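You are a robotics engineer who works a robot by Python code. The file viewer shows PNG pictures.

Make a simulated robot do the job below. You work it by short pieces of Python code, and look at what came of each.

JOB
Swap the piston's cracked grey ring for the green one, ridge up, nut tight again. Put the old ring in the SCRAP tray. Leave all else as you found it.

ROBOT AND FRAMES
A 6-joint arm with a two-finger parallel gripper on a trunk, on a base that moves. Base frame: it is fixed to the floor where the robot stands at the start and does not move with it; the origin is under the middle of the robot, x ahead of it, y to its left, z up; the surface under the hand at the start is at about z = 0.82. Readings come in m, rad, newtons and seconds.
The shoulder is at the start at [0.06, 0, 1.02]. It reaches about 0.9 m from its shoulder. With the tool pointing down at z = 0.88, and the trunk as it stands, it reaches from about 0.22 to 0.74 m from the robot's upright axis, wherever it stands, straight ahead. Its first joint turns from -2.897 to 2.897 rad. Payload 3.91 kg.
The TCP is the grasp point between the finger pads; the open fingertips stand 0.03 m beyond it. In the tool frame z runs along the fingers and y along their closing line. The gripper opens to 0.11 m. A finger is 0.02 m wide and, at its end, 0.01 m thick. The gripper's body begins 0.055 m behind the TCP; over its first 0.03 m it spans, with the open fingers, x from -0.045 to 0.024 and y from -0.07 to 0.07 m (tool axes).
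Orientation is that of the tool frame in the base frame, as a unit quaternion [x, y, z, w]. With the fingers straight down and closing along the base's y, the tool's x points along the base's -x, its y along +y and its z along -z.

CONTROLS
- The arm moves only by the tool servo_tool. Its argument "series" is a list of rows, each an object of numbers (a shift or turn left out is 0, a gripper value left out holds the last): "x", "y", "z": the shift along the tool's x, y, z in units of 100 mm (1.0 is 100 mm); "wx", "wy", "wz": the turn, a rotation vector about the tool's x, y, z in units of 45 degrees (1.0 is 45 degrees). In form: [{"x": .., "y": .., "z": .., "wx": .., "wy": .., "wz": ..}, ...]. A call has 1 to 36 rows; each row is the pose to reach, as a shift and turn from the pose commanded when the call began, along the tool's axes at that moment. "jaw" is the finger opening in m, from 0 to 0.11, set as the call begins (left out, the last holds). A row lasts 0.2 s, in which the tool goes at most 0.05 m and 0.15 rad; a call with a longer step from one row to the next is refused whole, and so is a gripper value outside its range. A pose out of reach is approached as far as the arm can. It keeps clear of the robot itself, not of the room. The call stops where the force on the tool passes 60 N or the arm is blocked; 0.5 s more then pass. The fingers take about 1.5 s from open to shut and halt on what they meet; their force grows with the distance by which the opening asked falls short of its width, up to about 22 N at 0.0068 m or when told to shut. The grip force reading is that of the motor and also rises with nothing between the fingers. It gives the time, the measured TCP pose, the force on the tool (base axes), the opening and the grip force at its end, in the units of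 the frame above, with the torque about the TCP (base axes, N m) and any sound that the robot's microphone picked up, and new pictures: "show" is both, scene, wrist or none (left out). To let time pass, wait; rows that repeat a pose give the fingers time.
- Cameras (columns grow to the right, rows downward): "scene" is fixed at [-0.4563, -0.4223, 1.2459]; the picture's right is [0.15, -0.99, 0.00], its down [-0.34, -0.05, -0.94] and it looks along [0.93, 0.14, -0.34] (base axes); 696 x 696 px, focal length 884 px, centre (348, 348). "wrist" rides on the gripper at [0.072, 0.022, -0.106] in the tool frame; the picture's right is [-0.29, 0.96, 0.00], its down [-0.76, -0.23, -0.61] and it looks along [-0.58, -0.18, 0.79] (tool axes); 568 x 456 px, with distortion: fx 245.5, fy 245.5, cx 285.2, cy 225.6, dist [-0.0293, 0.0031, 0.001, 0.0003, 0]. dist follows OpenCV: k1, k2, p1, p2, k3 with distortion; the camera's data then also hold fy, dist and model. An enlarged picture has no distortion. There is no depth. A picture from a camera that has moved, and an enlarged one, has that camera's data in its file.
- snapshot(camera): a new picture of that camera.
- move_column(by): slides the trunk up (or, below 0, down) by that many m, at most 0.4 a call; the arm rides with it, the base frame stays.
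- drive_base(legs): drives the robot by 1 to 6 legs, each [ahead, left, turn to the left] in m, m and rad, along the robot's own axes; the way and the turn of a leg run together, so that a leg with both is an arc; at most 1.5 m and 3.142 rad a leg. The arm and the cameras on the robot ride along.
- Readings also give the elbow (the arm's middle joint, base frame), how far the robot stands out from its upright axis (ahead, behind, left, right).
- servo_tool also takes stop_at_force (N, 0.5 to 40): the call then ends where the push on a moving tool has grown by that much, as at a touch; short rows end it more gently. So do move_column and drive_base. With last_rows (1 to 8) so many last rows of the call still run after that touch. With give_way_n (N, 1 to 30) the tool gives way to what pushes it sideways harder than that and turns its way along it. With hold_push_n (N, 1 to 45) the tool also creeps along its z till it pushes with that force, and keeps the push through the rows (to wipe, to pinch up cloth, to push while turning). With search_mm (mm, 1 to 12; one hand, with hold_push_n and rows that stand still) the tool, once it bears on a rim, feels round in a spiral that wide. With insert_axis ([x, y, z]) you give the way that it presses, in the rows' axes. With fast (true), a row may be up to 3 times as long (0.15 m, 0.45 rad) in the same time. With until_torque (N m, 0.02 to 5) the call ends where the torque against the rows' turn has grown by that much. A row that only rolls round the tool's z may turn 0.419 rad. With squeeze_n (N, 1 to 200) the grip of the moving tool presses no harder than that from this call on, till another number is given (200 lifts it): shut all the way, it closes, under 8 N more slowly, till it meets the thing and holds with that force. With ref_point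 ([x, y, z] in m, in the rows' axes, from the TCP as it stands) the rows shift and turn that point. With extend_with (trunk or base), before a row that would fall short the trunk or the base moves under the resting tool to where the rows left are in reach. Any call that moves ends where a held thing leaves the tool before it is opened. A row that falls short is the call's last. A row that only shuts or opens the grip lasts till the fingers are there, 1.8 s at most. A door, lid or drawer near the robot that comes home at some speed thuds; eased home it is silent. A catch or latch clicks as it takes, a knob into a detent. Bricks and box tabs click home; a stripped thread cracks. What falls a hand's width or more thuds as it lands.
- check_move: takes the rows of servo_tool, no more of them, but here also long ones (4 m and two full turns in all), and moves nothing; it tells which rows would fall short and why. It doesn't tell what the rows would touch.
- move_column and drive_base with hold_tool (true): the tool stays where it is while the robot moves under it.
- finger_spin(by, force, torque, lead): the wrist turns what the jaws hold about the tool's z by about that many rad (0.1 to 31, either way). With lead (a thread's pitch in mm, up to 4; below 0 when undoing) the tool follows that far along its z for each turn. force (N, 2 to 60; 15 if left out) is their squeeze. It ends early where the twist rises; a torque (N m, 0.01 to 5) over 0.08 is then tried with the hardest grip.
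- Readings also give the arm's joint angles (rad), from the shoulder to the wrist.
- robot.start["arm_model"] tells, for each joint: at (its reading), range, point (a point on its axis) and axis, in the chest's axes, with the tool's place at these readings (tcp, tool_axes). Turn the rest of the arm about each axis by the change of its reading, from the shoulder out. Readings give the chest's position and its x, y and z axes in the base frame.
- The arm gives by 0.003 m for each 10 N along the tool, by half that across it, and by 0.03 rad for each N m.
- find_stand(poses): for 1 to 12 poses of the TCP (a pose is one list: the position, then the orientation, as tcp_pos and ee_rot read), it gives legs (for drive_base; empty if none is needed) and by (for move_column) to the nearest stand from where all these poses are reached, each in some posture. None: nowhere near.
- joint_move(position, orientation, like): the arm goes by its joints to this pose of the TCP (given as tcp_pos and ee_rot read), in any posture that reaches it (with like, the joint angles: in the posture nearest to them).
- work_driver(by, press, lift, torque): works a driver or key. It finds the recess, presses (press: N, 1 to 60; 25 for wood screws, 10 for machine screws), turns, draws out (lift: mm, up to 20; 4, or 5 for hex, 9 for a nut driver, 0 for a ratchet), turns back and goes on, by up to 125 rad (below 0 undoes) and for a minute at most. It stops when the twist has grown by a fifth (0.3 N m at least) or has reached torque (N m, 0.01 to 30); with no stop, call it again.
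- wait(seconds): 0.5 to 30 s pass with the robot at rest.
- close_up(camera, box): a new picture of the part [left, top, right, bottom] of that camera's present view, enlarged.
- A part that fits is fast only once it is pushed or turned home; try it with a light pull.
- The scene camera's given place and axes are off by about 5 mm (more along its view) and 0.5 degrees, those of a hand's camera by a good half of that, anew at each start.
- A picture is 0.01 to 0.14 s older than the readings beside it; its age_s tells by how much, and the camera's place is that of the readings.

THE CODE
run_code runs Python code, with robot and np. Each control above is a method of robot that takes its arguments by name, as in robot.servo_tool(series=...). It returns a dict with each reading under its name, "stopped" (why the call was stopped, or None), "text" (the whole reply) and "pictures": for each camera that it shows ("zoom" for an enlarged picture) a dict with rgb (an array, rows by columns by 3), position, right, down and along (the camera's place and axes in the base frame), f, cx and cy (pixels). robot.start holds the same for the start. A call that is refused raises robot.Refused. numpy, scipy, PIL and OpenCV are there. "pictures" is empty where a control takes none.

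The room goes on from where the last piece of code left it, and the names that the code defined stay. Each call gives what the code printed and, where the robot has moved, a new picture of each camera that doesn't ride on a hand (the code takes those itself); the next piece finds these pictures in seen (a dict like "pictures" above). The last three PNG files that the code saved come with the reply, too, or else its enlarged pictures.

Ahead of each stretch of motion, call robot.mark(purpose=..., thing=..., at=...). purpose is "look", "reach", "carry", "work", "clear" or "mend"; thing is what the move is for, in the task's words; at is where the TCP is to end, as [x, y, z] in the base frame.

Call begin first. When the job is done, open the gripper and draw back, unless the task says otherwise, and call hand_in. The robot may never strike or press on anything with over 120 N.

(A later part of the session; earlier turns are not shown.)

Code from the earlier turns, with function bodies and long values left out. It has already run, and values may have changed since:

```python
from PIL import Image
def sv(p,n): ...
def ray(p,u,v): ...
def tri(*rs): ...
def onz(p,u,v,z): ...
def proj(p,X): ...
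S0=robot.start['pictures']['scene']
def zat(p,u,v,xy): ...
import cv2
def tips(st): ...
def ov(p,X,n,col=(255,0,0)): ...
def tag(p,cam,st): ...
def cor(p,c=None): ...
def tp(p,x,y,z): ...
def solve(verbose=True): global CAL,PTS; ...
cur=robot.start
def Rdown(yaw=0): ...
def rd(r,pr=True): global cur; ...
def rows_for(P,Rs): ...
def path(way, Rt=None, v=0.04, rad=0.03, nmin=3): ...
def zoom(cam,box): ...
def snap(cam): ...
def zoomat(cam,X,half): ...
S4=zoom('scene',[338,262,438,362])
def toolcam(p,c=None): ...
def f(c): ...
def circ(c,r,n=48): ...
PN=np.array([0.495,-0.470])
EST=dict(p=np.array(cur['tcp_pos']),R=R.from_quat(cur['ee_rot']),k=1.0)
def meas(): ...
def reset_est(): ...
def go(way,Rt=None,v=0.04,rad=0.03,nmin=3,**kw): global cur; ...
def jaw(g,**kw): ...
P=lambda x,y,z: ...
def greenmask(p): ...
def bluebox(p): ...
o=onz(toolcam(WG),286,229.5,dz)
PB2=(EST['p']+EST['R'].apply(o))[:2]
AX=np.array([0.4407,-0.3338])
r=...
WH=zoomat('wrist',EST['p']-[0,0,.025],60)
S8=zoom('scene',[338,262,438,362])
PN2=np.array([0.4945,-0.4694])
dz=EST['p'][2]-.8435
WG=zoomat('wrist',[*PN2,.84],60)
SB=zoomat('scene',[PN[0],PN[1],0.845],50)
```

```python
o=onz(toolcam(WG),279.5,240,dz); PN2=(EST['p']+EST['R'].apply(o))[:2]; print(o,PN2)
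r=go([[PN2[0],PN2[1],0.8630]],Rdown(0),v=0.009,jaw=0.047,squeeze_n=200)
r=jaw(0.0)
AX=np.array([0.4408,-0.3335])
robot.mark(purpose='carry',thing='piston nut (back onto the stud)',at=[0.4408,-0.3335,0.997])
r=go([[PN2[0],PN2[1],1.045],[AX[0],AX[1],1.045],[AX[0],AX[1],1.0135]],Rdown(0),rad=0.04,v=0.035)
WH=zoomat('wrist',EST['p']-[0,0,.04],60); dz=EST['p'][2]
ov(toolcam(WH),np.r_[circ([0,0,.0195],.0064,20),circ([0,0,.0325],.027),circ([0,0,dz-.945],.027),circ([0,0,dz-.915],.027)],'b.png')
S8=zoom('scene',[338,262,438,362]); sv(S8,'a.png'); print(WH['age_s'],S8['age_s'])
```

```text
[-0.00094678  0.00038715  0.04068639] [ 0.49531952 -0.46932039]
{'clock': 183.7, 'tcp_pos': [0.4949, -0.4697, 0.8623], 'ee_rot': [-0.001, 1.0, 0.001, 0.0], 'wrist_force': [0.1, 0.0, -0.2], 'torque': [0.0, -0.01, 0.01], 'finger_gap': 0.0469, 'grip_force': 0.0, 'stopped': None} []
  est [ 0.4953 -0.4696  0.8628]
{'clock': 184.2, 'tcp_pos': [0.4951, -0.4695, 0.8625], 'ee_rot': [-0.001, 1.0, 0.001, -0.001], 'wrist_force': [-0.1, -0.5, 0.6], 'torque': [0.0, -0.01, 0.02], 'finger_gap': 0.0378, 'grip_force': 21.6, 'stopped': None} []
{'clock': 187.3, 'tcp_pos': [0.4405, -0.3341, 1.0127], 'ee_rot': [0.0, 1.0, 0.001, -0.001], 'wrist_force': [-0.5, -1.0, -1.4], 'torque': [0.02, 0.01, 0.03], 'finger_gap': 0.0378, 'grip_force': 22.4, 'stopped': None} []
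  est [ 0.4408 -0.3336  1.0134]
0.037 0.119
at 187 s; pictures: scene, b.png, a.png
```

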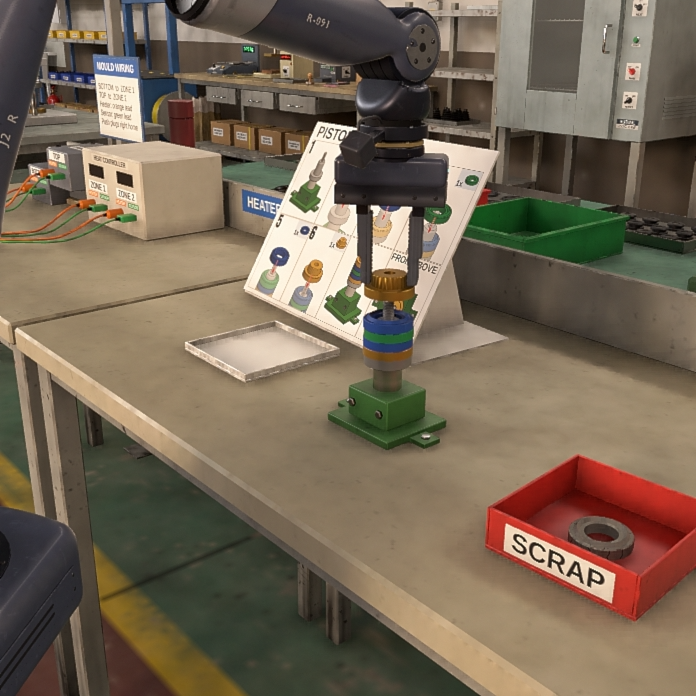

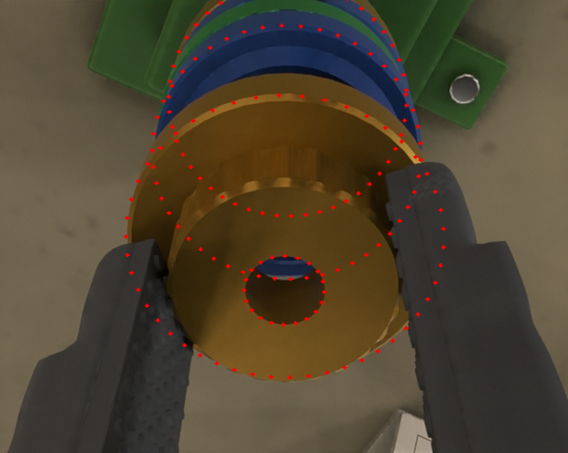

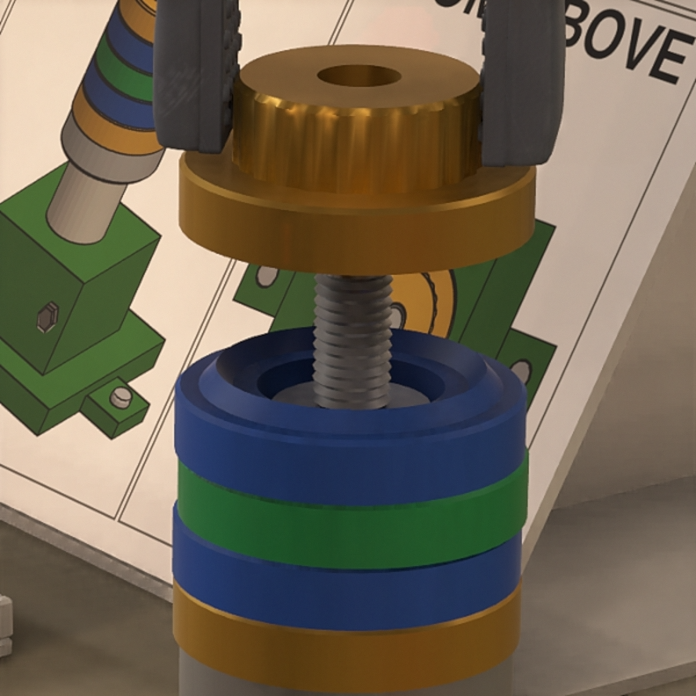

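```python
AX=np.array([0.4408,-0.3332])
r=go([[AX[0],AX[1],1.010],[AX[0],AX[1],0.993]],Rdown(0),v=0.003,rad=.001,stop_at_force=5)
S8=zoom('scene',[338,262,438,362]); sv(S8,'a.png'); print(r['text'])
WH=zoomat('wrist',EST['p']-[0,0,.025],60); dz=EST['p'][2]
ov(toolcam(WH),np.r_[circ([0,0,.0195],.0064,20),circ([0,0,.0325],.027),circ([0,0,dz-.945],.027)],'b.png')
```

```text
{'clock': 189.4, 'tcp_pos': [0.4409, -0.333, 0.995], 'ee_rot': [0.0, 1.0, 0.0, -0.001], 'wrist_force': [1.8, -2.0, 1.1], 'torque': [-0.08, 0.0, 0.0], 'finger_gap': 0.0378, 'grip_force': 22.2, 'stopped': None} []
  est [ 0.4408 -0.3332  0.9937]
clock: 189.4
tcp_pos: [0.4409, -0.333, 0.995]
ee_rot: [0.0, 1.0, 0.0, -0.001]
wrist_force: [1.8, -2.0, 1.1]
torque: [-0.08, 0.0, 0.0]
finger_gap: 0.0378
grip_force: 22.2
joint angles: [0.717, 0.642, 0.0, 1.232, -0.002, 1.269, -0.717]
elbow: [0.206, -0.1286, 1.3296]
joints allow a turn about the tool's z of: [3.665, -2.269]
trunk travel left (down, up): [-0.46, 0.13]
robot x, y, heading: [0.0004, 0.0014, 0.002]
stands out: [0.496, 0.296, 0.296, 0.389]
chest position: [0.0011, -0.0, 1.0194]
chest axes: [[1.0, -0.0001, -0.0007], [0.0001, 1.0, 0.0005], [0.0007, -0.0005, 1.0]]
at 189 s; pictures: scene, a.png, b.png
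```

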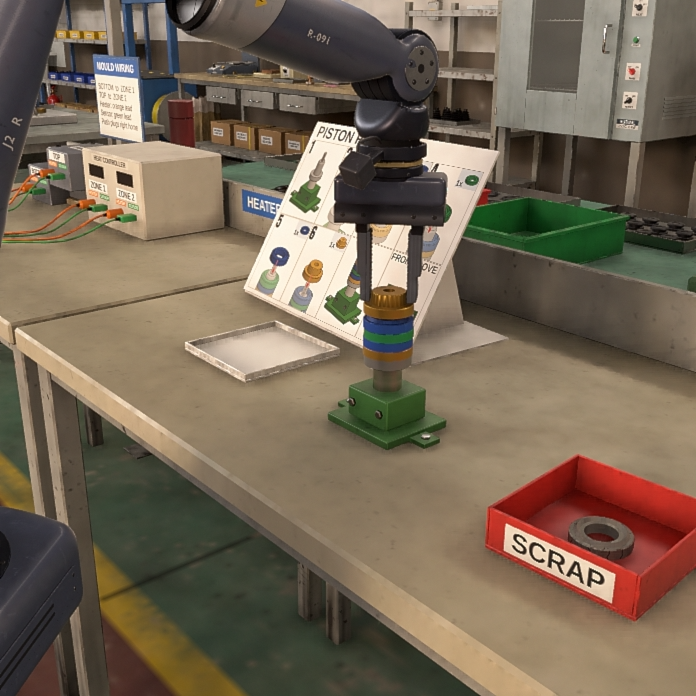

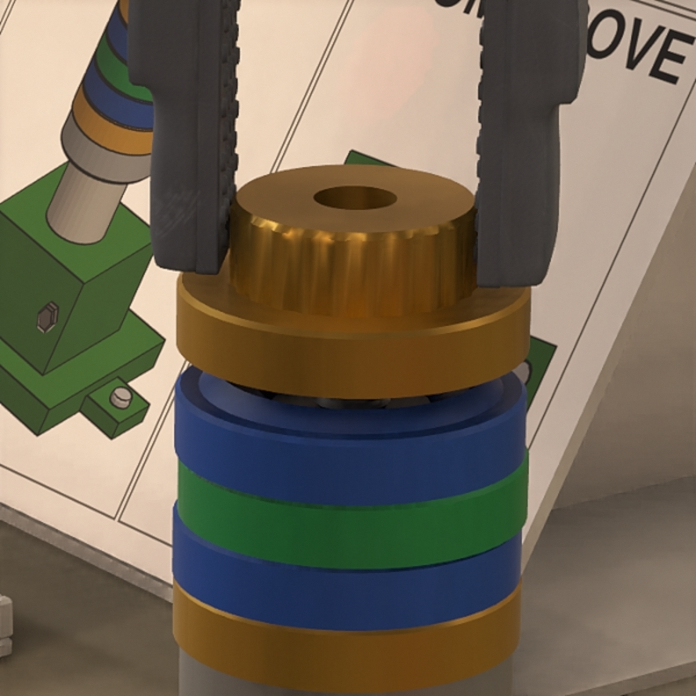

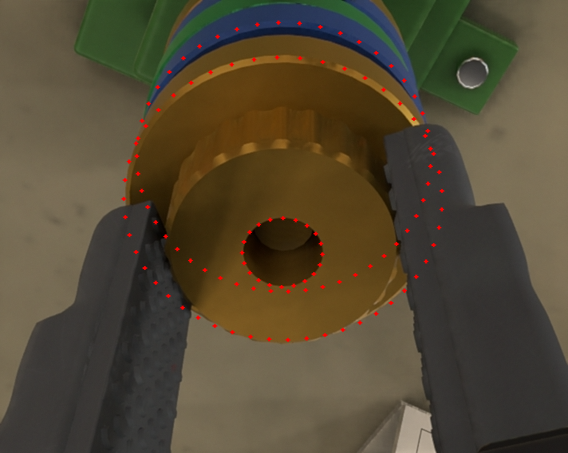

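```python
robot.mark(purpose='work',thing='piston nut (screw tight)',at=[0.4408,-0.3332,0.987])
r=rd(robot.finger_spin(by=30,force=18,torque=0.8,lead=1.75)); print(r['text'])
S9=zoom('scene',[338,262,438,362]); sv(S9,'a.png')
Image.fromarray(np.concatenate([S4['rgb'][:,:354],S9['rgb'][:,354:]],1)).save('c.png')
WH=zoomat('wrist',np.array(cur['tcp_pos'])-[0,0,.02],60); sv(WH,'b.png')
```

```text
{'clock': 252.2, 'tcp_pos': [0.442, -0.3321, 0.99], 'ee_rot': [0.246, 0.969, 0.003, 0.0], 'wrist_force': [0.0, -0.9, 0.1], 'torque': [0.0, 0.0, -0.03], 'finger_gap': 0.0573, 'grip_force': 0.0, 'stopped': 'it turns too hard, or the strokes slip, at about 0.59 N m'} []
clock: 252.2
tcp_pos: [0.442, -0.3321, 0.99]
ee_rot: [0.246, 0.969, 0.003, 0.0]
wrist_force: [0.0, -0.9, 0.1]
mean force: [0.38, -0.68, -0.4]
torque: [0.0, 0.0, -0.03]
finger_gap: 0.0573
grip_force: 0.0
joint angles: [0.721, 0.649, 0.0, 1.241, 0.009, 1.251, -0.227]
elbow: [0.2044, -0.1299, 1.3272]
trunk travel left (down, up): [-0.46, 0.13]
robot x, y, heading: [0.0004, 0.0014, 0.002]
stands out: [0.495, 0.296, 0.296, 0.394]
chest position: [0.001, 0.0002, 1.0194]
chest axes: [[1.0, 0.0, -0.0007], [0.0, 1.0, 0.0004], [0.0007, -0.0004, 1.0]]
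fingers rolled: 25.36
strokes: 11
stopped: it turns too hard, or the strokes slip, at about 0.59 N m
at 252 s; pictures: scene, a.png, c.png, b.png
```

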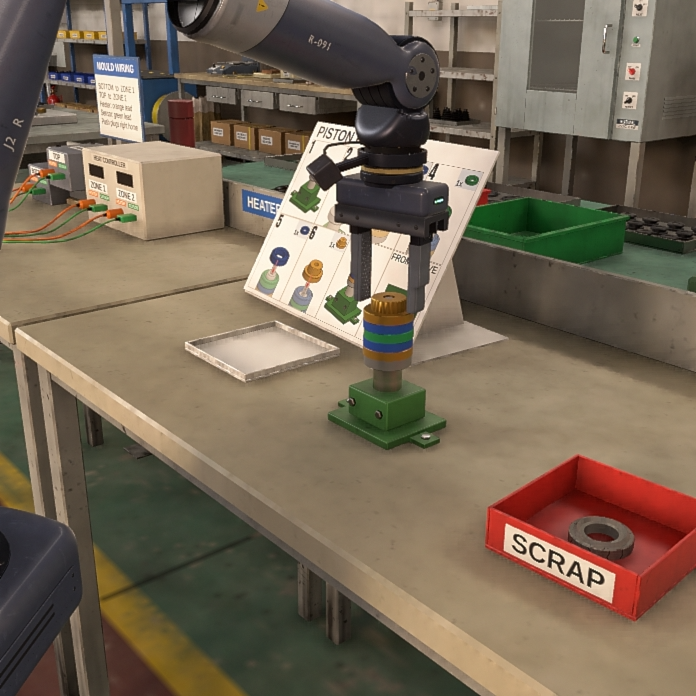

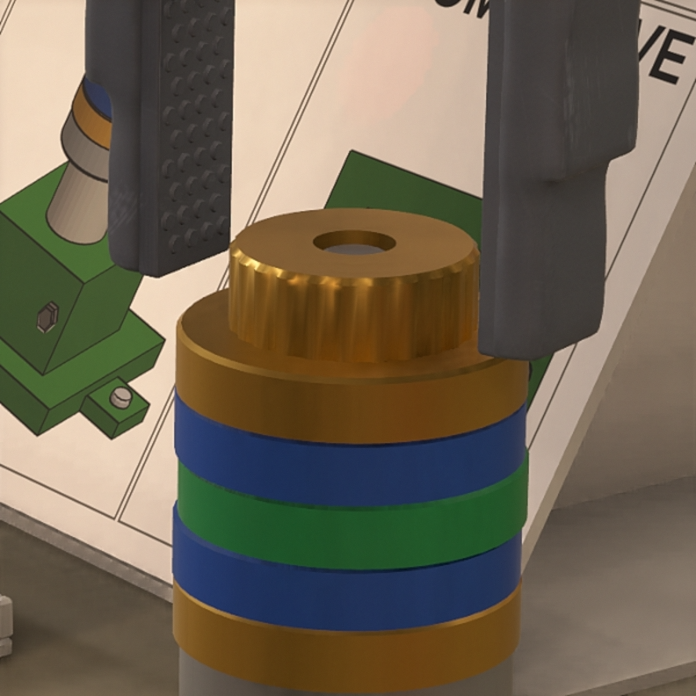

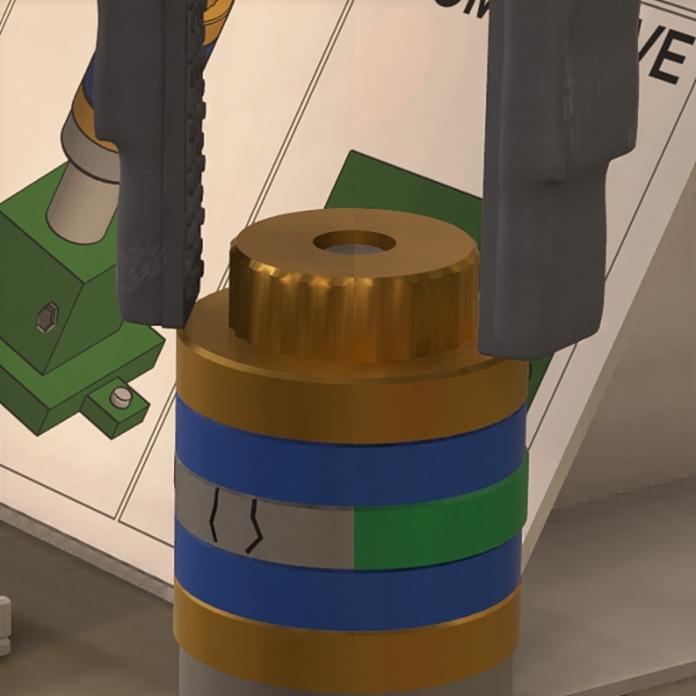

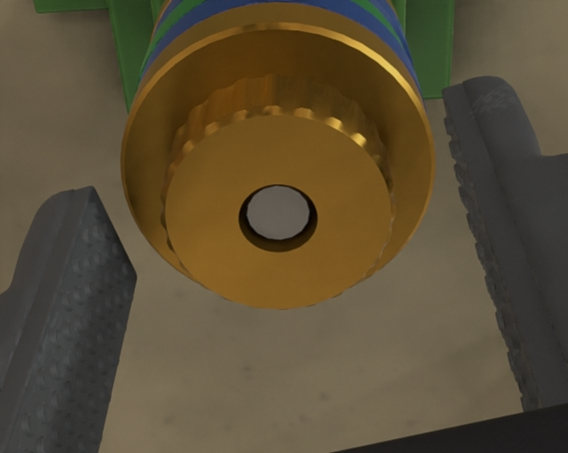

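```python
def gray(p,b): return cv2.GaussianBlur(p['rgb'][b[1]:b[3],b[0]:b[2]].mean(2).astype(np.float32),(0,0),1.2)
for b in [(300,222,410,265),(260,200,320,232),(240,425,470,455)]:
    w=np.eye(2,3,dtype=np.float32)
    cc,w=cv2.findTransformECC(gray(S4,b),gray(S9,b),w,cv2.MOTION_TRANSLATION)
    print(b,round(cc,3),'shift px',w[:,2].round(2),'down mm',round(float(w[1,2])/6.3,3))
```

```text
(300, 222, 410, 265) 0.916 shift px [ 0.55 -0.4 ] down mm -0.064
(260, 200, 320, 232) 0.999 shift px [ 0.09 -0.  ] down mm -0.001
(240, 425, 470, 455) 0.955 shift px [-0.65 -0.08] down mm -0.012
at 252 s; pictures: none, as the robot has not moved
```

```python
reset_est()
robot.mark(purpose='clear',thing='piston nut',at=[0.425,-0.29,1.14])
p=EST['p'].copy()
r=go([[p[0],p[1],1.07],[0.425,-0.29,1.14]],None,rad=0.03,jaw=0.09)
sv(zoom('scene',[310,280,480,450]),'a.png'); sv(zoom('scene',[476,430,696,650]),'b.png')
Sn=snap('scene'); d=np.abs(Sn['rgb'].astype(int)-S0['rgb'].astype(int)).max(2); Image.fromarray(np.clip(d*3,0,255).astype(np.uint8)).save('c.png')
```

```text
{'clock': 254.0, 'tcp_pos': [0.4266, -0.2899, 1.1415], 'ee_rot': [0.245, 0.969, 0.003, 0.001], 'wrist_force': [0.0, 0.2, 0.5], 'torque': [-0.01, 0.04, -0.01], 'finger_gap': 0.0906, 'grip_force': 0.0, 'stopped': None} []
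  est [ 0.4255 -0.2904  1.1409]
at 254 s; pictures: scene, a.png, b.png, c.png
```

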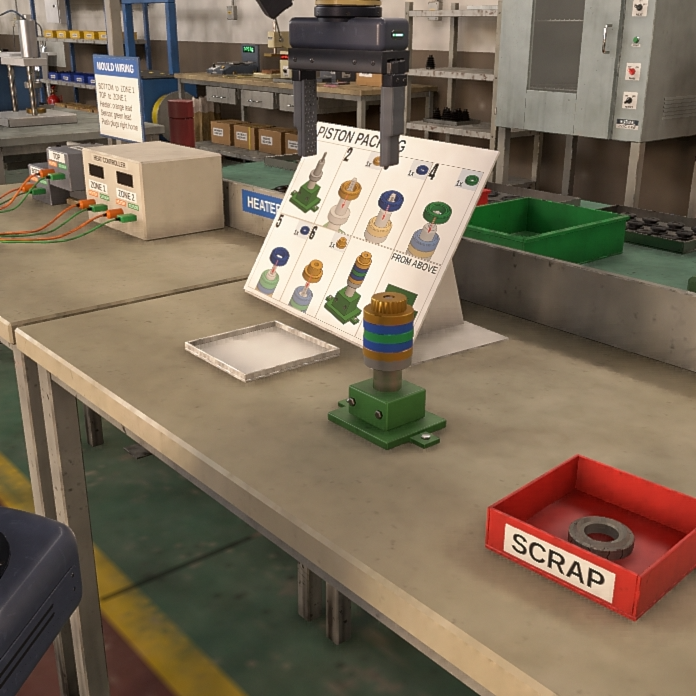

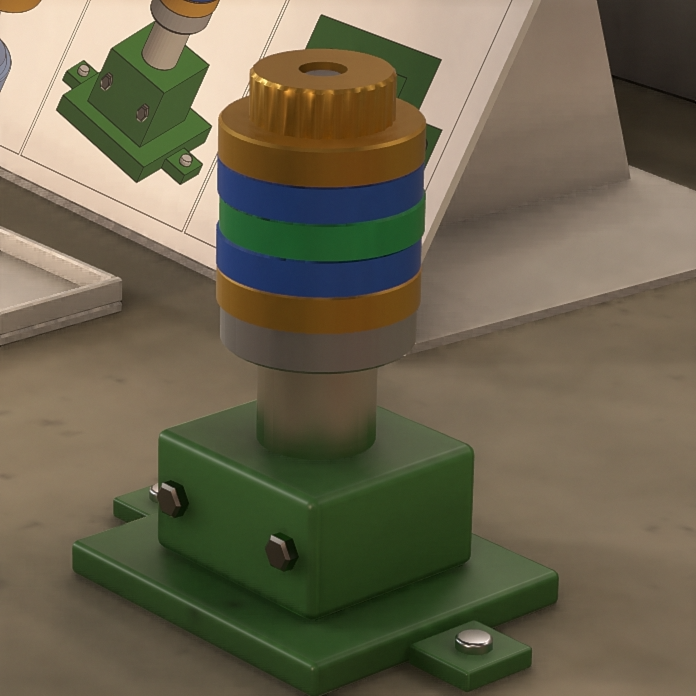

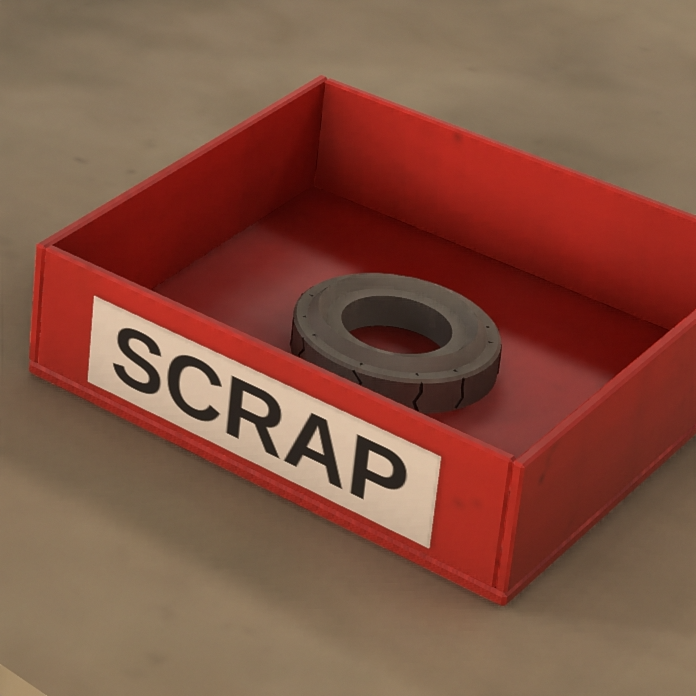

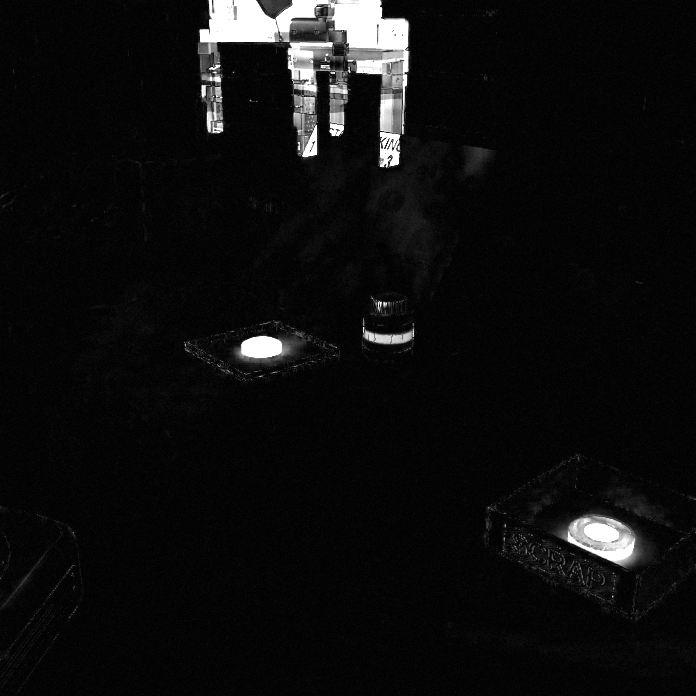

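Request:
hand_in()

```text
Handed in.
```

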